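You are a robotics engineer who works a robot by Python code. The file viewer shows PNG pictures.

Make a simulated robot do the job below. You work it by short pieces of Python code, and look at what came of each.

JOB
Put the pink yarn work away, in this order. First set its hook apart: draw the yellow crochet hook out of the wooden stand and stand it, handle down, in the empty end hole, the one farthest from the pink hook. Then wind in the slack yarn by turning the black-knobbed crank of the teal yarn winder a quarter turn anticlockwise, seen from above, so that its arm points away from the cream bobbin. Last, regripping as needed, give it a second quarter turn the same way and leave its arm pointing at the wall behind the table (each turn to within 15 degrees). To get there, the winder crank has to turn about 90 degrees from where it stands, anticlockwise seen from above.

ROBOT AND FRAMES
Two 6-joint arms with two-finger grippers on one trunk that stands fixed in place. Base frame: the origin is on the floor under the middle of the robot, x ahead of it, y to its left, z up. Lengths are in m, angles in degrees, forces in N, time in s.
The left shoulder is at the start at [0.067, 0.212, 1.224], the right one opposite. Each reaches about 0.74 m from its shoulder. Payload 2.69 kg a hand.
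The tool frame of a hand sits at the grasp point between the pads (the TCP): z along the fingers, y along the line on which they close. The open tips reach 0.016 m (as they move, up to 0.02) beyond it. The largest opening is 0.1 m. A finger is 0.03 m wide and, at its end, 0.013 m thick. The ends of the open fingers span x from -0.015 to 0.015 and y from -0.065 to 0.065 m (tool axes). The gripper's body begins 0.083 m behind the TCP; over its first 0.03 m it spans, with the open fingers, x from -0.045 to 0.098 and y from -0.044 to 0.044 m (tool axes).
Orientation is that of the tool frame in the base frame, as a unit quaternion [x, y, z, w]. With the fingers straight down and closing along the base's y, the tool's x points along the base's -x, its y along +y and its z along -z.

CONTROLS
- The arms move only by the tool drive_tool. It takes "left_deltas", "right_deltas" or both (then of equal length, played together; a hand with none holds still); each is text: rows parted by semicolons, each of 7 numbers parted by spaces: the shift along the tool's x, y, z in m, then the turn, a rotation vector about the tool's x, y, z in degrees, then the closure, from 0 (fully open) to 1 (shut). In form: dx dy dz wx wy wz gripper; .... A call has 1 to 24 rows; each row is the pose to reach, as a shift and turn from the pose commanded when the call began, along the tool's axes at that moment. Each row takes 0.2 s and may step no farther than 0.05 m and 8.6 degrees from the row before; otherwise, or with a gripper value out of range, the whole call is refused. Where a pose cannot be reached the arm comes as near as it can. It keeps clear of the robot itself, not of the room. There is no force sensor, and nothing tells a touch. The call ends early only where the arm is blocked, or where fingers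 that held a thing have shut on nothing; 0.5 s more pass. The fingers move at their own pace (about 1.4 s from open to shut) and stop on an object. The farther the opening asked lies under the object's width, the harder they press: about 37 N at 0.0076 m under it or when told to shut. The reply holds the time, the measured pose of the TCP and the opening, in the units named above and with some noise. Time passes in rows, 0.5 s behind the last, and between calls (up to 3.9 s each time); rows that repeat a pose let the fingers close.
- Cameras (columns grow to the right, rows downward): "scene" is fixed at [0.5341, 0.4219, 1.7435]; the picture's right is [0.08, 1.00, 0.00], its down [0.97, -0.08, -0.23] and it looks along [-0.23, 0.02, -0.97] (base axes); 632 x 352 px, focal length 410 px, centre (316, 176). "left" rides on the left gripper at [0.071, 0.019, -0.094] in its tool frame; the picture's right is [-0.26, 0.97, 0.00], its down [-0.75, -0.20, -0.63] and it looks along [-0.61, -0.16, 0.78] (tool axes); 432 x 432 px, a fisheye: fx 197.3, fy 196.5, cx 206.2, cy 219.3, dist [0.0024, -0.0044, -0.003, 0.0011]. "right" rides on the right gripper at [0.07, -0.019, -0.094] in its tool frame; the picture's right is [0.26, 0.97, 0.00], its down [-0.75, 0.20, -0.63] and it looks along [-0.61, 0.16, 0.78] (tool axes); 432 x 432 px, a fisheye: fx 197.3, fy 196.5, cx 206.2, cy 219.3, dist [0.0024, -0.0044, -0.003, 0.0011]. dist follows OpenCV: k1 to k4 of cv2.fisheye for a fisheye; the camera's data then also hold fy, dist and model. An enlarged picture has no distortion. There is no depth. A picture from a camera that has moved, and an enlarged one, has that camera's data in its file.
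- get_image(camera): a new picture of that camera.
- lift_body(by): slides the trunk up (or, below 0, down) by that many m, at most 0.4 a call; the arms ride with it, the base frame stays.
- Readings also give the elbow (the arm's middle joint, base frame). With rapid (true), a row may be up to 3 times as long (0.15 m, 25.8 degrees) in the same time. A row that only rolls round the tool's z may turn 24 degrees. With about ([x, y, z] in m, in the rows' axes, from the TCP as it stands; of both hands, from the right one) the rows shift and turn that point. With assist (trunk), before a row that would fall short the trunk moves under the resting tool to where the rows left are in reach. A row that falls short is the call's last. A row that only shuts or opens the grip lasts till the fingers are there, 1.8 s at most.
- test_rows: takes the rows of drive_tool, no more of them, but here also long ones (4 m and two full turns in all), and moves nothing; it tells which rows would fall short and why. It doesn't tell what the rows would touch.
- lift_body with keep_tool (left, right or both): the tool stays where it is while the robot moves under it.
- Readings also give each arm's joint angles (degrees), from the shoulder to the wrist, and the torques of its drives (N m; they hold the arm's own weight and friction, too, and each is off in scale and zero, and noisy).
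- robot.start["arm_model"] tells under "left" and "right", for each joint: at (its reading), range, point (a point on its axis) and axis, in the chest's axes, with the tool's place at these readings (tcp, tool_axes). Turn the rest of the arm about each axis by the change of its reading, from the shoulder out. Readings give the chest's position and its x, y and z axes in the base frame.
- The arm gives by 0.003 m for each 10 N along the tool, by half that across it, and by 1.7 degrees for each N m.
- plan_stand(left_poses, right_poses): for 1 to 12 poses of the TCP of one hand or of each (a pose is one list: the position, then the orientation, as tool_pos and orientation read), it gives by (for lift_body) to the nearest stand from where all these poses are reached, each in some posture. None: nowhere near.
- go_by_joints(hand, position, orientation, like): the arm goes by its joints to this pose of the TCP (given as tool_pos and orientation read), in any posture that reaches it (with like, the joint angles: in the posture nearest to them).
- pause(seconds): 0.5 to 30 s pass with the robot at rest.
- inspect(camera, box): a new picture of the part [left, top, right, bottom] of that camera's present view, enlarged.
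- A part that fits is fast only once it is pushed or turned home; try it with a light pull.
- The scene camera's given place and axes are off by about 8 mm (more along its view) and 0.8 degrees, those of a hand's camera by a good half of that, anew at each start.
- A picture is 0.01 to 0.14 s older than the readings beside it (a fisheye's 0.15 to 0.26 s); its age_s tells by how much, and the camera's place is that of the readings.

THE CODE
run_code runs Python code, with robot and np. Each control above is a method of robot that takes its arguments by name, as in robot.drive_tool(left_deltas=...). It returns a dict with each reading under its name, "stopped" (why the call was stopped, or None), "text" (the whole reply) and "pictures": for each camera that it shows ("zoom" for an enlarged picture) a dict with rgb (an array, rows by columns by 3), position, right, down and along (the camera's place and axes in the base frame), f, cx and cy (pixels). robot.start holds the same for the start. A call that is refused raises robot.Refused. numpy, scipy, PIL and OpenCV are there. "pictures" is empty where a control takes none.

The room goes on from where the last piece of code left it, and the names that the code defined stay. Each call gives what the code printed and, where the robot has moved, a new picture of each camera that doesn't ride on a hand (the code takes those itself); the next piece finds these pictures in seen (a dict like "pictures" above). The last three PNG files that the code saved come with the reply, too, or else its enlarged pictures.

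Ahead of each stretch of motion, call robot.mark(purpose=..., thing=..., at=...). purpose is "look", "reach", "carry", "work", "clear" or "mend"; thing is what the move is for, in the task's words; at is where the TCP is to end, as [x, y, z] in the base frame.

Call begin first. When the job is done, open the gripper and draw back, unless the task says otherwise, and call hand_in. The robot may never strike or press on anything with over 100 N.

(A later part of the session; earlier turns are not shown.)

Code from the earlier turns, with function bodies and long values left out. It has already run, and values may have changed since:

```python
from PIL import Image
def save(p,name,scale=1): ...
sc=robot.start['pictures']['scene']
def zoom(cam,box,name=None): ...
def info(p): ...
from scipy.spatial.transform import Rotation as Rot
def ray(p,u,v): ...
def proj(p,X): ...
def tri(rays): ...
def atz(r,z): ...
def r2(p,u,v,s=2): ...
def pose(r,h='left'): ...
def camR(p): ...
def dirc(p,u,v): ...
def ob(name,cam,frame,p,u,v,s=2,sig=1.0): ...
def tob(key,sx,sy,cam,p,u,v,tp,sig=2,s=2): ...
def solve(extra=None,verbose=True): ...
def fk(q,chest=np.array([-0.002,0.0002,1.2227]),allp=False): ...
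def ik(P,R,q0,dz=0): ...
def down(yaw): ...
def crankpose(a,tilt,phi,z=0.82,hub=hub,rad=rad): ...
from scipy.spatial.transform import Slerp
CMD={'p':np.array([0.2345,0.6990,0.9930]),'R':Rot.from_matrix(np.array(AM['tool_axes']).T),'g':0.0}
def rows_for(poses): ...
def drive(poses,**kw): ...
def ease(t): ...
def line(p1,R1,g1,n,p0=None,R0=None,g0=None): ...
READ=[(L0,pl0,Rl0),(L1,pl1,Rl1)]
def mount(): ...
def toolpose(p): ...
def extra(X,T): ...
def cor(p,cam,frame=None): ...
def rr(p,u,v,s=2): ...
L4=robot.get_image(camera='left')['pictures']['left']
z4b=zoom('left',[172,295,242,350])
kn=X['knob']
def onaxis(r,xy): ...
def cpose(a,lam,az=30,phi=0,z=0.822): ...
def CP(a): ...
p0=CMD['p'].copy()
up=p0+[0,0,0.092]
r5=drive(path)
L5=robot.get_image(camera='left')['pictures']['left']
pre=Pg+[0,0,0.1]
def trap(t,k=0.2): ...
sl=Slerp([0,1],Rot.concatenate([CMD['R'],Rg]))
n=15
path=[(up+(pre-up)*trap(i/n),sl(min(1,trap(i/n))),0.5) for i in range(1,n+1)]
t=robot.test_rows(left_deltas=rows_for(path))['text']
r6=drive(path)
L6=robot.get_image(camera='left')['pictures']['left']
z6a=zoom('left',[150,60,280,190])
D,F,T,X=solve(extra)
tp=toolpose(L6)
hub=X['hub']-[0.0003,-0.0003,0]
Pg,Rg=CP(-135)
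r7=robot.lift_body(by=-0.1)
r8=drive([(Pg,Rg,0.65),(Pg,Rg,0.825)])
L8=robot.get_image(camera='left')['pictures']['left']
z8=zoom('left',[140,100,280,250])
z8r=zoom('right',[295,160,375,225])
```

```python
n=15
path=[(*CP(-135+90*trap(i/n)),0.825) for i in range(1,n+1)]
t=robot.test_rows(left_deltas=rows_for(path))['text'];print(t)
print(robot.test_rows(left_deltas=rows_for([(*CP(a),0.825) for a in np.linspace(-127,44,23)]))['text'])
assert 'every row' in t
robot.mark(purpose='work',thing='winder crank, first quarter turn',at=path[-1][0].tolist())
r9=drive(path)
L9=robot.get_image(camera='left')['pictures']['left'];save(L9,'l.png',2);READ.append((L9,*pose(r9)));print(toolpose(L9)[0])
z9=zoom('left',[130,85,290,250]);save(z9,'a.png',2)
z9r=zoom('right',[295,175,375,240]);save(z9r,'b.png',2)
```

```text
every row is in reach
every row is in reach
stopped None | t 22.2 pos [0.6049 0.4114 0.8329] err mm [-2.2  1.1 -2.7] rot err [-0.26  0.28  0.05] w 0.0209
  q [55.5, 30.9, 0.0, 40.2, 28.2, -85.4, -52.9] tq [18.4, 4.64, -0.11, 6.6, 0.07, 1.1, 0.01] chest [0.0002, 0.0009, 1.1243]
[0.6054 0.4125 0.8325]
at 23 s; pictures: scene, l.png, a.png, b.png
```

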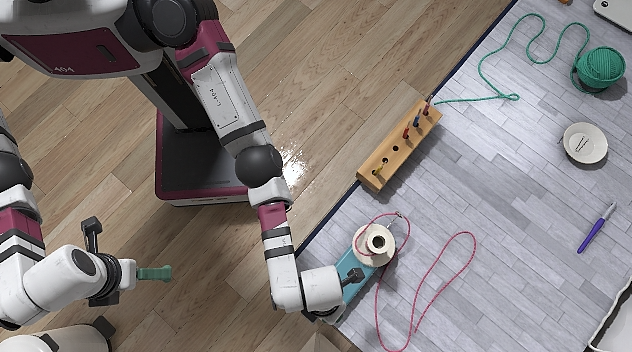

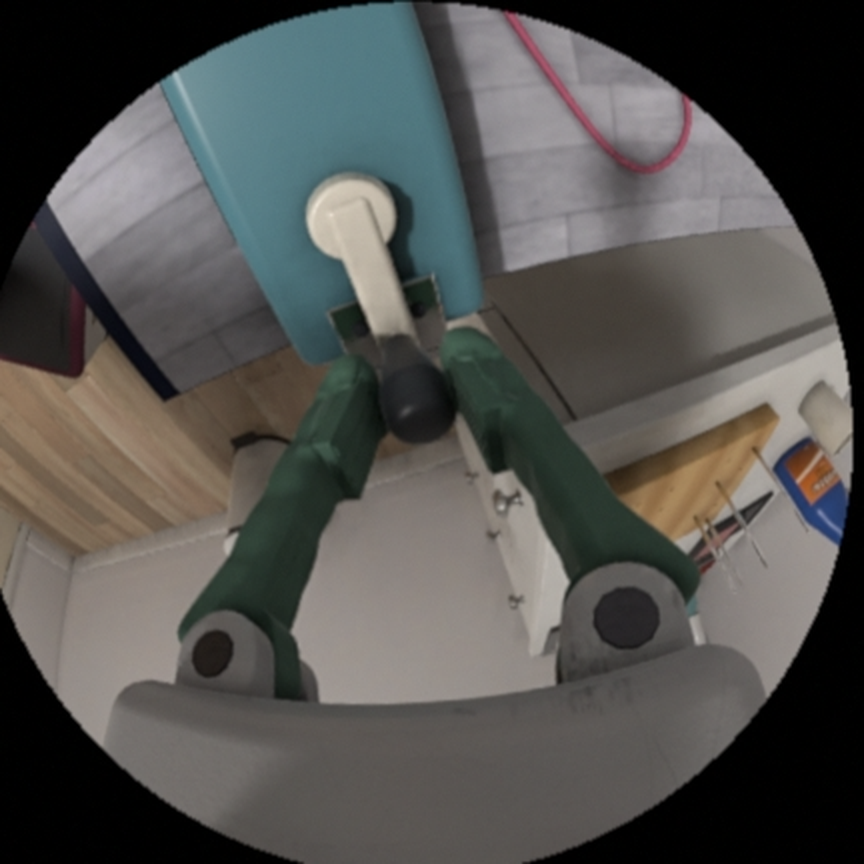

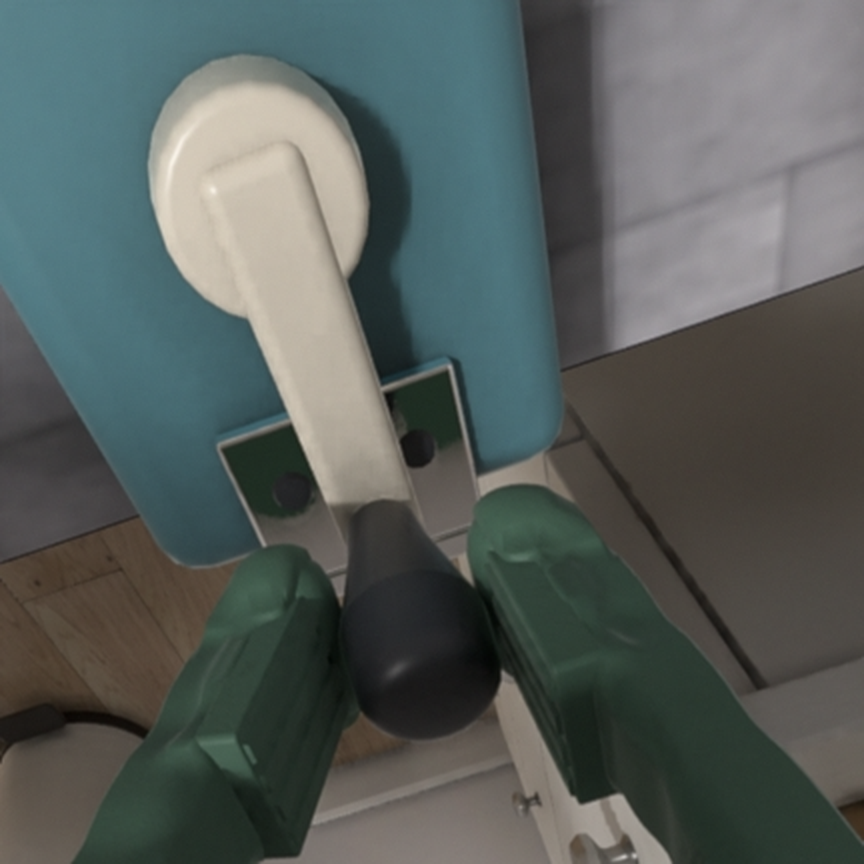

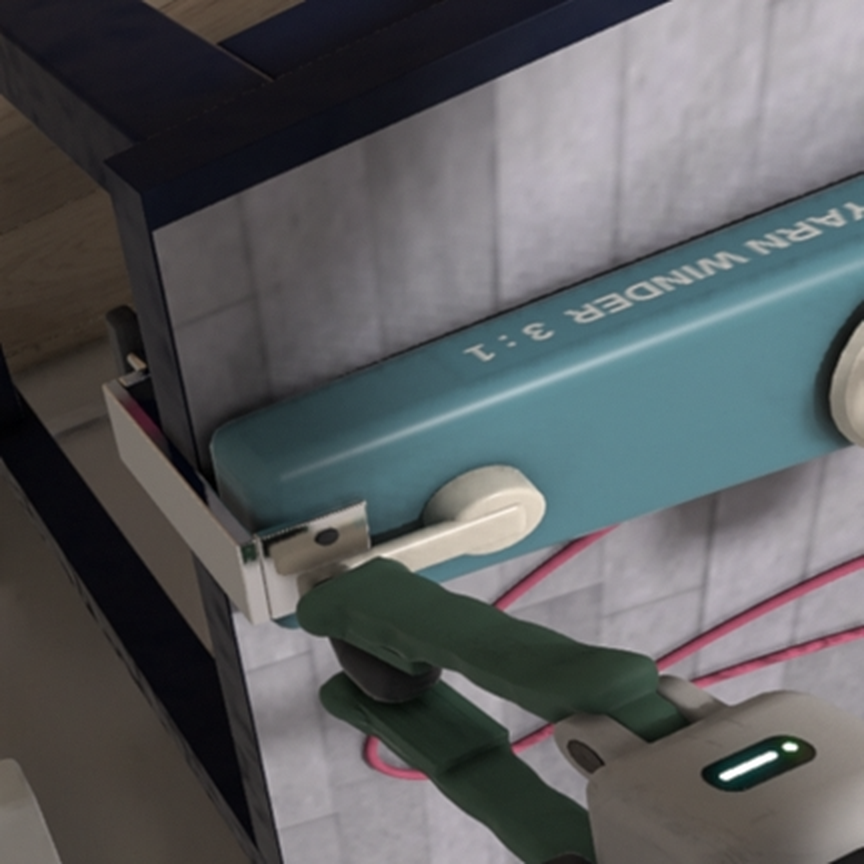

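```python
c=cor(z9,'left')
def ang(a,b): return np.degrees(np.arctan2(*(b-a)[1::-1]))
zt=0.792
print('arm edges',ang(atz(rr(c,204,195),zt),atz(rr(c,331,510),zt)),ang(atz(rr(c,303,155),zt),atz(rr(c,411,490),zt)))
print('bolts normal',ang(atz(rr(c,292,491),.7837),atz(rr(c,417,449),.7837))-90)
z9s=zoom('scene',[325,195,470,340]);save(z9s,'a.png',2)
z9r2=zoom('right',[340,160,415,245]);save(z9r2,'b.png',2)
```

```text
arm edges -44.0077021984267 -43.29422354265018
bolts normal -45.15232648912868
at 23 s; pictures: a.png, b.png
```

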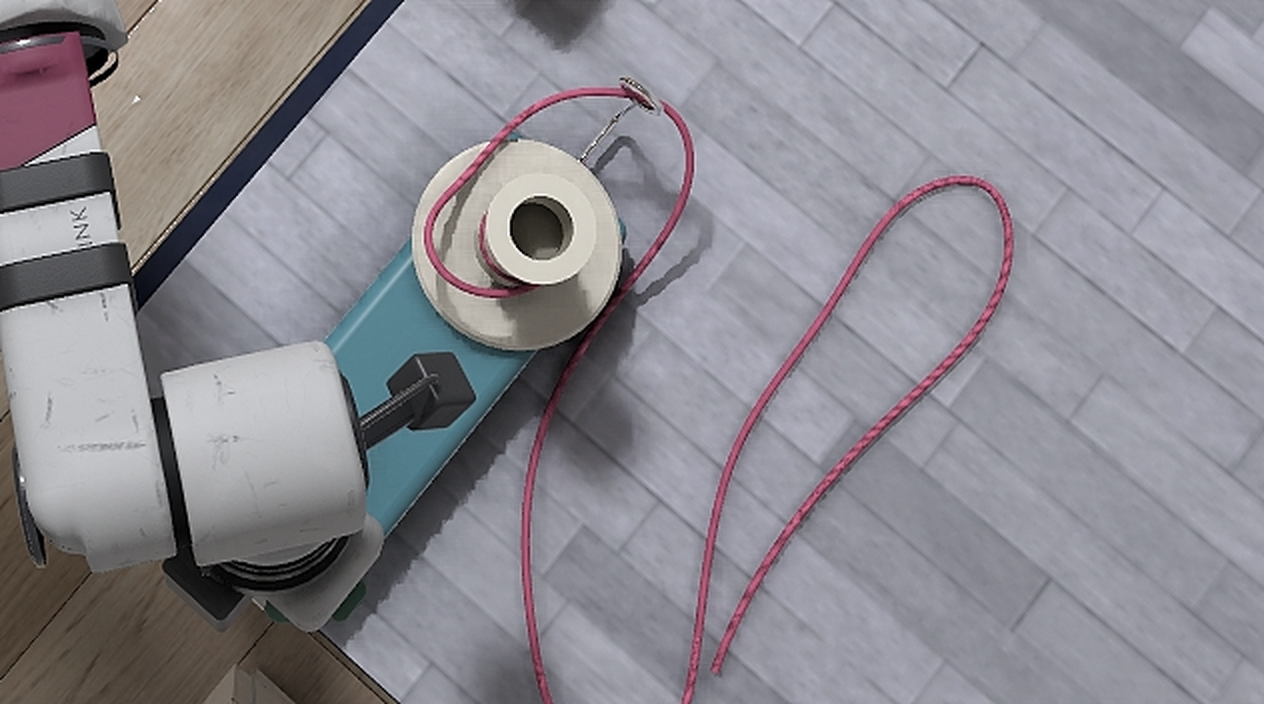

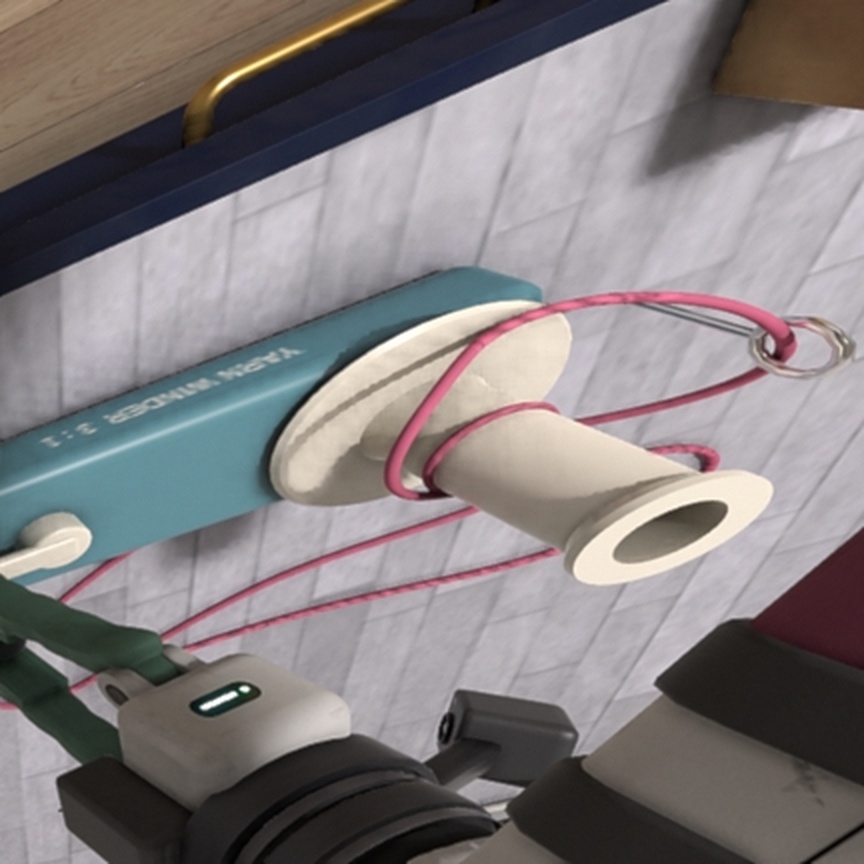

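```python
n=15
path=[]
for i in range(1,n+1):
    P_,R_=CP(-45+90*trap(i/n));path.append((P_-[0,0,0.0015*min(i/4,1)],R_,0.825))
t=robot.test_rows(left_deltas=rows_for(path))['text'];print(t)
assert 'every row' in t
robot.mark(purpose='work',thing='winder crank, second quarter turn',at=path[-1][0].tolist())
r10=drive(path)
L10=robot.get_image(camera='left')['pictures']['left'];save(L10,'l.png',2);READ.append((L10,*pose(r10)));print(toolpose(L10)[0])
z10=zoom('left',[130,85,290,250]);save(z10,'a.png',2)
z10r=zoom('right',[300,160,410,250]);save(z10r,'b.png',2)
```

```text
every row is in reach
stopped None | t 26.1 pos [0.6067 0.4754 0.8312] err mm [ 1.1 -0.4 -2. ] rot err [-0.05 -0.18  0.27] w 0.0197
  q [48.1, 31.9, 0.0, 48.0, 16.0, -76.7, 38.3] tq [12.52, 6.34, -0.17, 4.23, -0.98, -0.49, 0.0] chest [0.0012, 0.0013, 1.1238]
[0.6071 0.4744 0.8312]
at 26 s; pictures: scene, l.png, a.png, b.png
```

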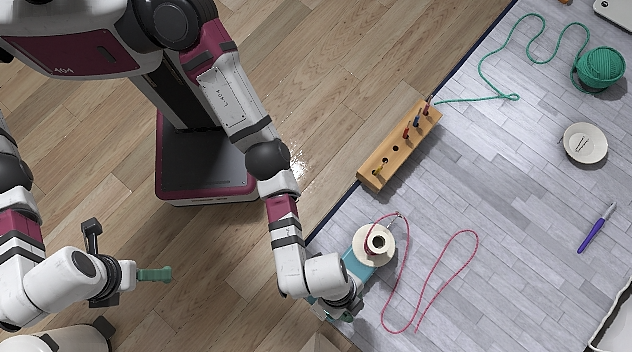

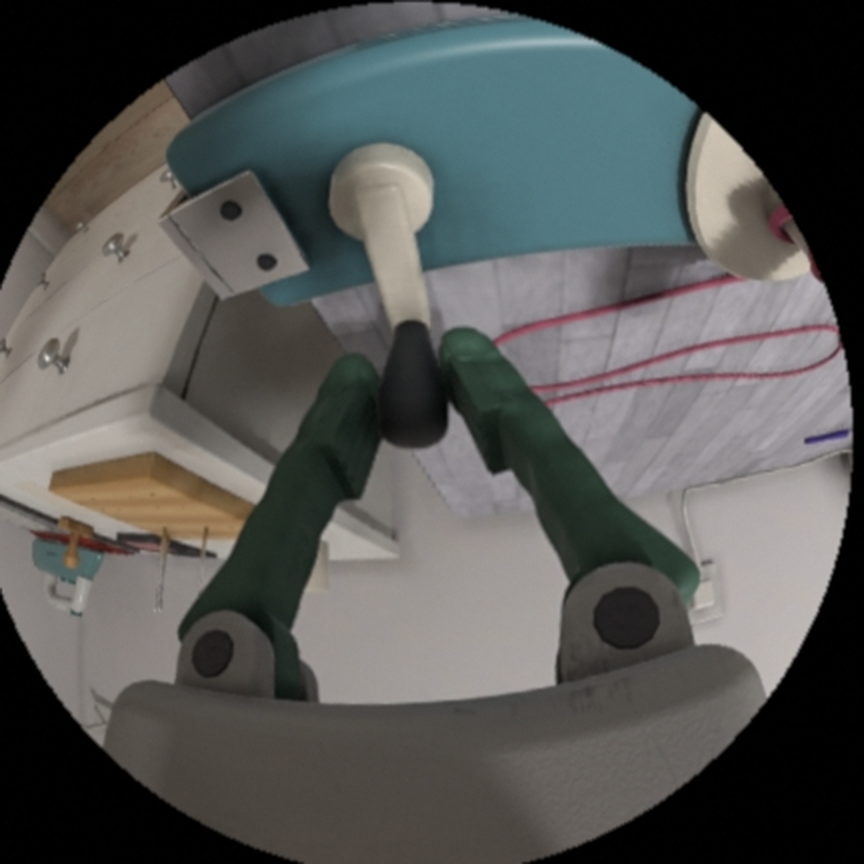

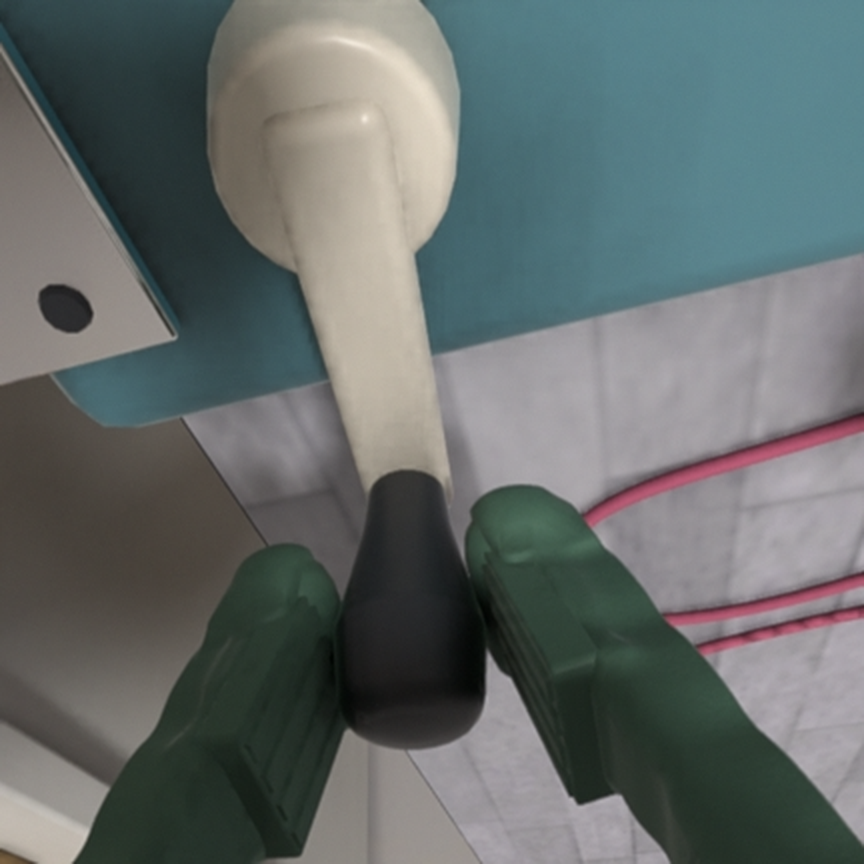

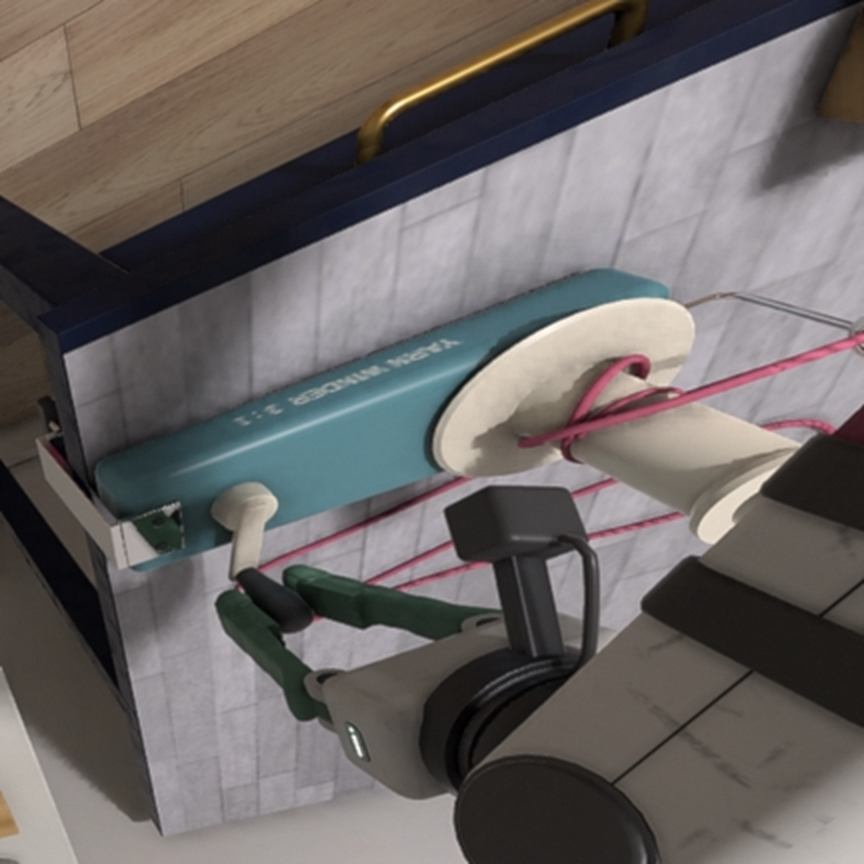

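```python
c=cor(z10,'left')
a1,a2=ang(atz(rr(c,268,150),zt),atz(rr(c,362,490),zt)),ang(atz(rr(c,390,130),zt),atz(rr(c,449,465),zt));print('arm edges',a1,a2)
assert abs((a1+a2)/2-45)<6
p0=CMD['p'].copy();R0_=CMD['R'];back=p0+[-0.06,-0.04,0.14]
path=[(p0,R0_,0.55)]+line(back,R0_,0.0,7,g0=0.55)
t=robot.test_rows(left_deltas=rows_for(path))['text'];print(t)
assert 'every row' in t
robot.mark(purpose='clear',thing='winder crank',at=back.tolist())
r11=drive(path)
L11=robot.get_image(camera='left')['pictures']['left'];save(L11,'l.png',2)
u,v=proj(cor(L11,'left'),hub+[0.012,0.012,0.01])
z11=zoom('left',[int(u-65),int(v-60),int(u+65),int(v+60)]);save(z11,'a.png',2)
z11s=zoom('scene',[345,90,455,195]);save(z11s,'b.png',2)
```

```text
arm edges 38.2163474101761 39.96784833162264
every row is in reach
stopped None | t 28.8 pos [0.5464 0.4361 0.9726] err mm [ 0.8  0.3 -0.6] rot err [ 0.08  0.01 -0.05] w 0.1001
  q [44.1, 40.2, 0.0, 91.5, 26.3, -114.6, 50.4] tq [12.09, 6.18, -0.01, 3.56, -0.86, 0.23, 0.03] chest [0.0006, -0.0004, 1.1226]
at 29 s; pictures: scene, l.png, a.png, b.png
```

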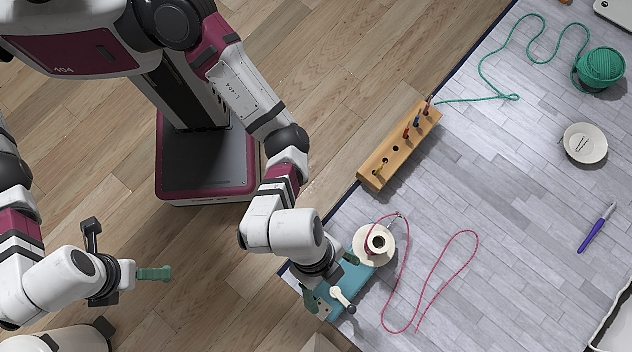

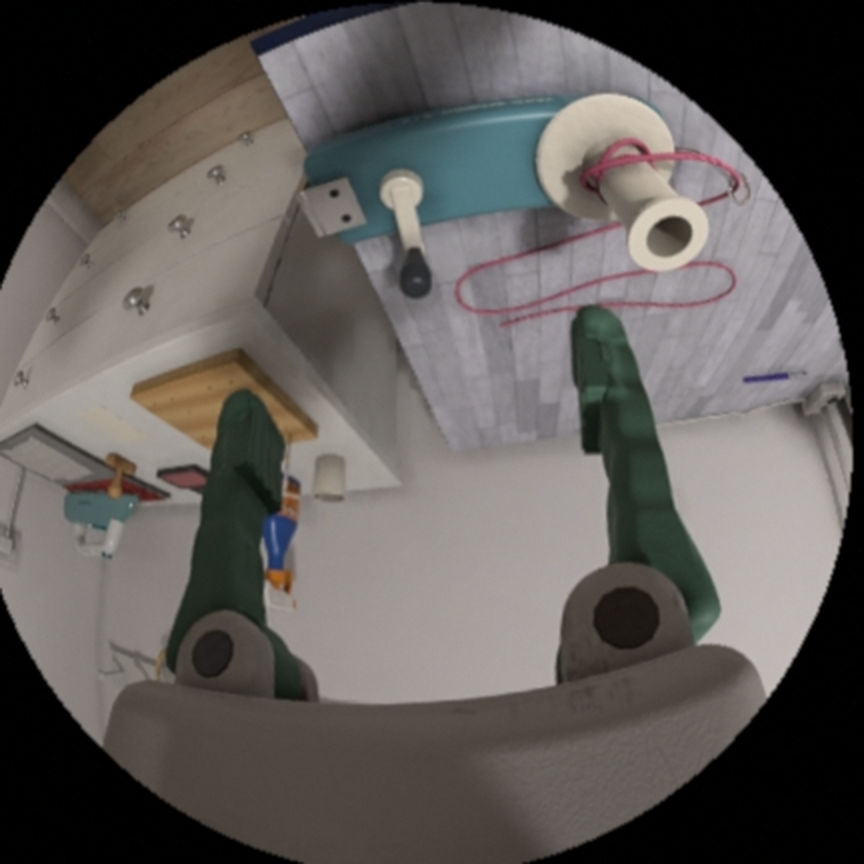

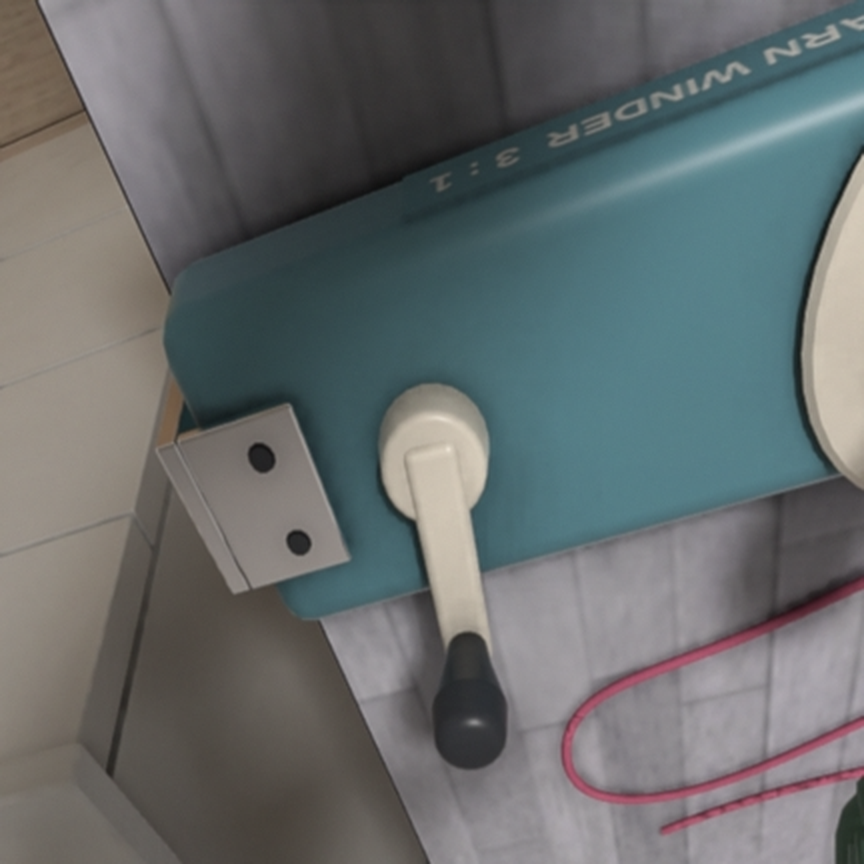

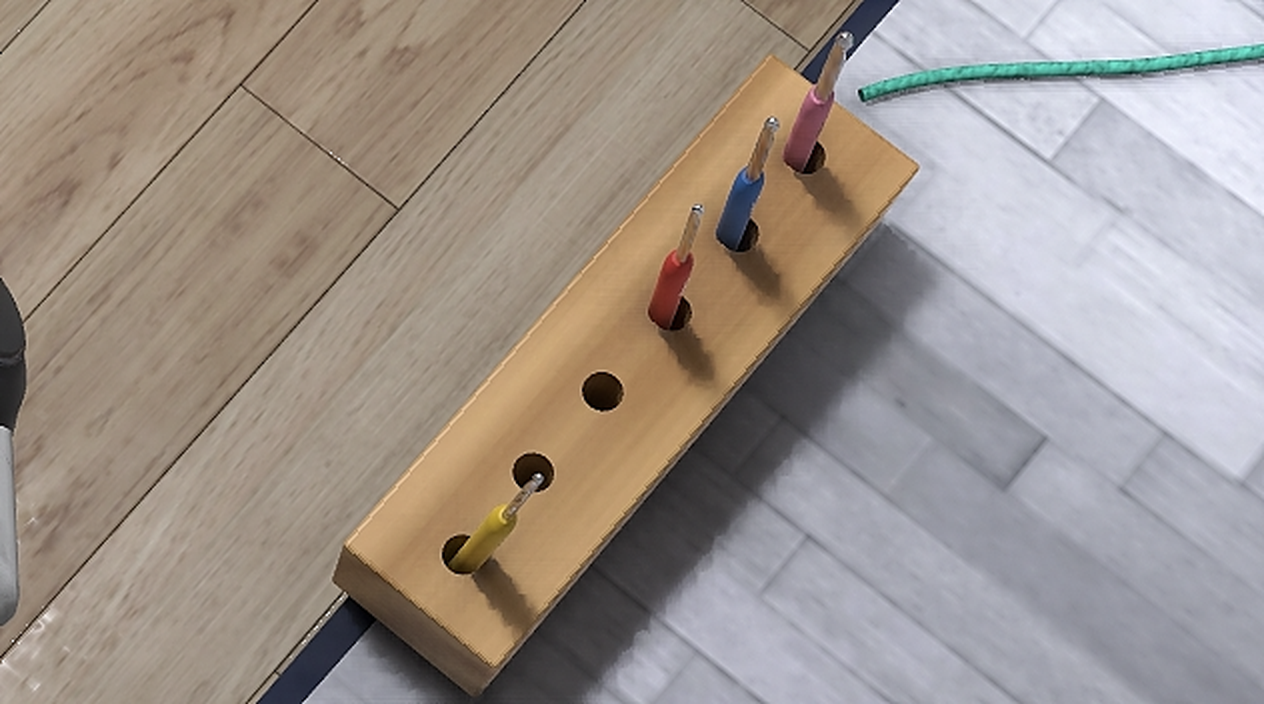

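```python
c=cor(z11,'left')
print('arm',ang(atz(rr(c,406,456),zt),atz(rr(c,443,645),zt)),ang(atz(rr(c,456,448),zt),atz(rr(c,488,630),zt)),'bolts',ang(atz(rr(c,261,458),.7837),atz(rr(c,298.5,542.5),.7837)))
c2=cor(L11,'left');print('table back edge normal',ang(atz(rr(c2,453,451),.741),atz(rr(c2,780,404),.741))-90)
print('yellow tip',tri([rr(cor(z11s,'scene'),537,480),rr(cor(L6,'left',6),67,527),rr(cor(L5,'left',5),432,326)]))
zf=zoom('scene',[298,255,368,328]);save(zf,'a.png',2)
a=sc['rgb'].astype(int);b=seen['scene']['rgb'].astype(int)
Image.fromarray(np.clip(np.abs(a-b)*3,0,255).astype('uint8')).resize((1264,704)).save('b.png')
```

```text
arm 38.80234904136646 40.57499662760042 bolts 45.25092558143724
table back edge normal 45.30438972152447
yellow tip (array([0.3089, 0.5737, 0.8958]), [0.0013, 0.0038, 0.0027])
at 29 s; pictures: a.png, b.png
```

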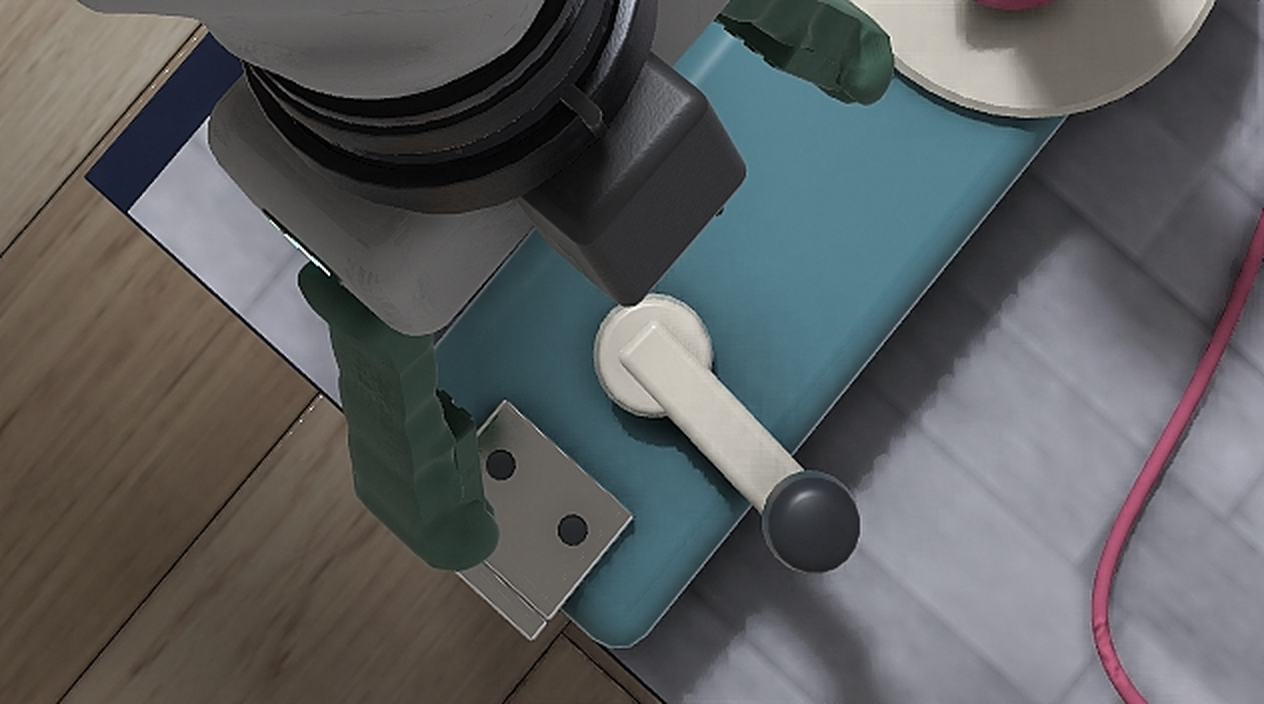

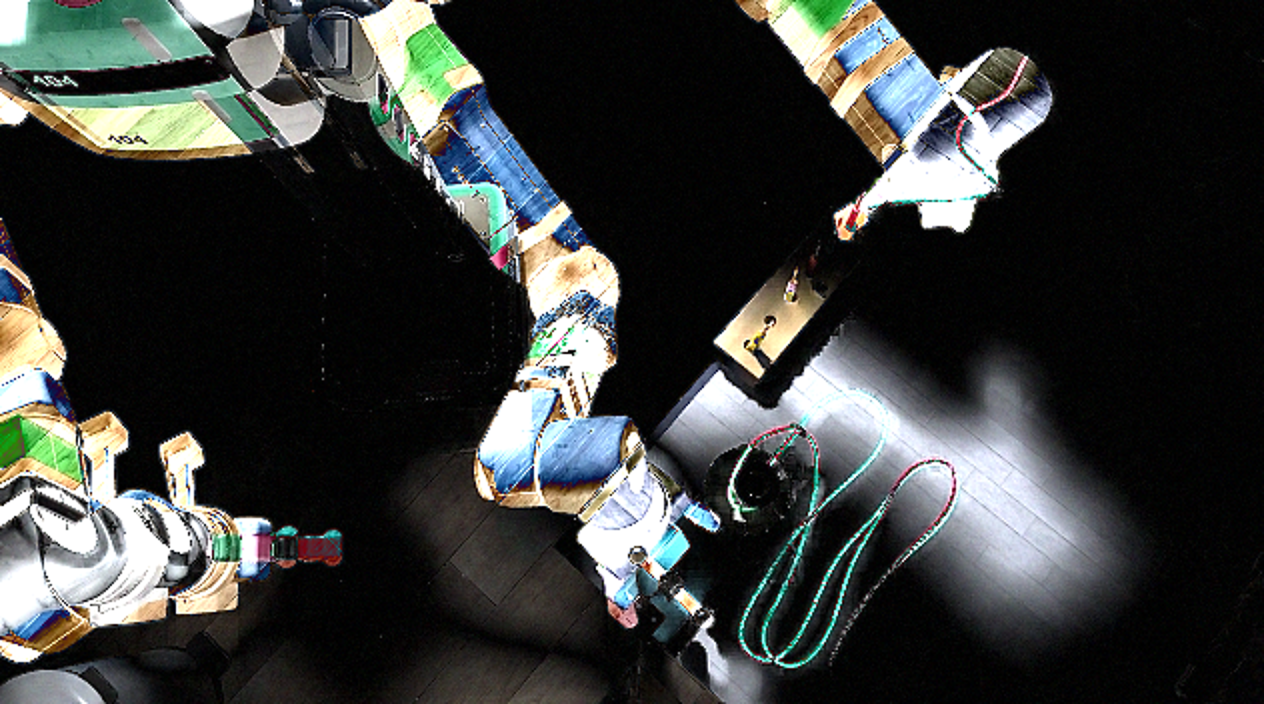

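Request:
hand_in()

```text
Handed in.
```

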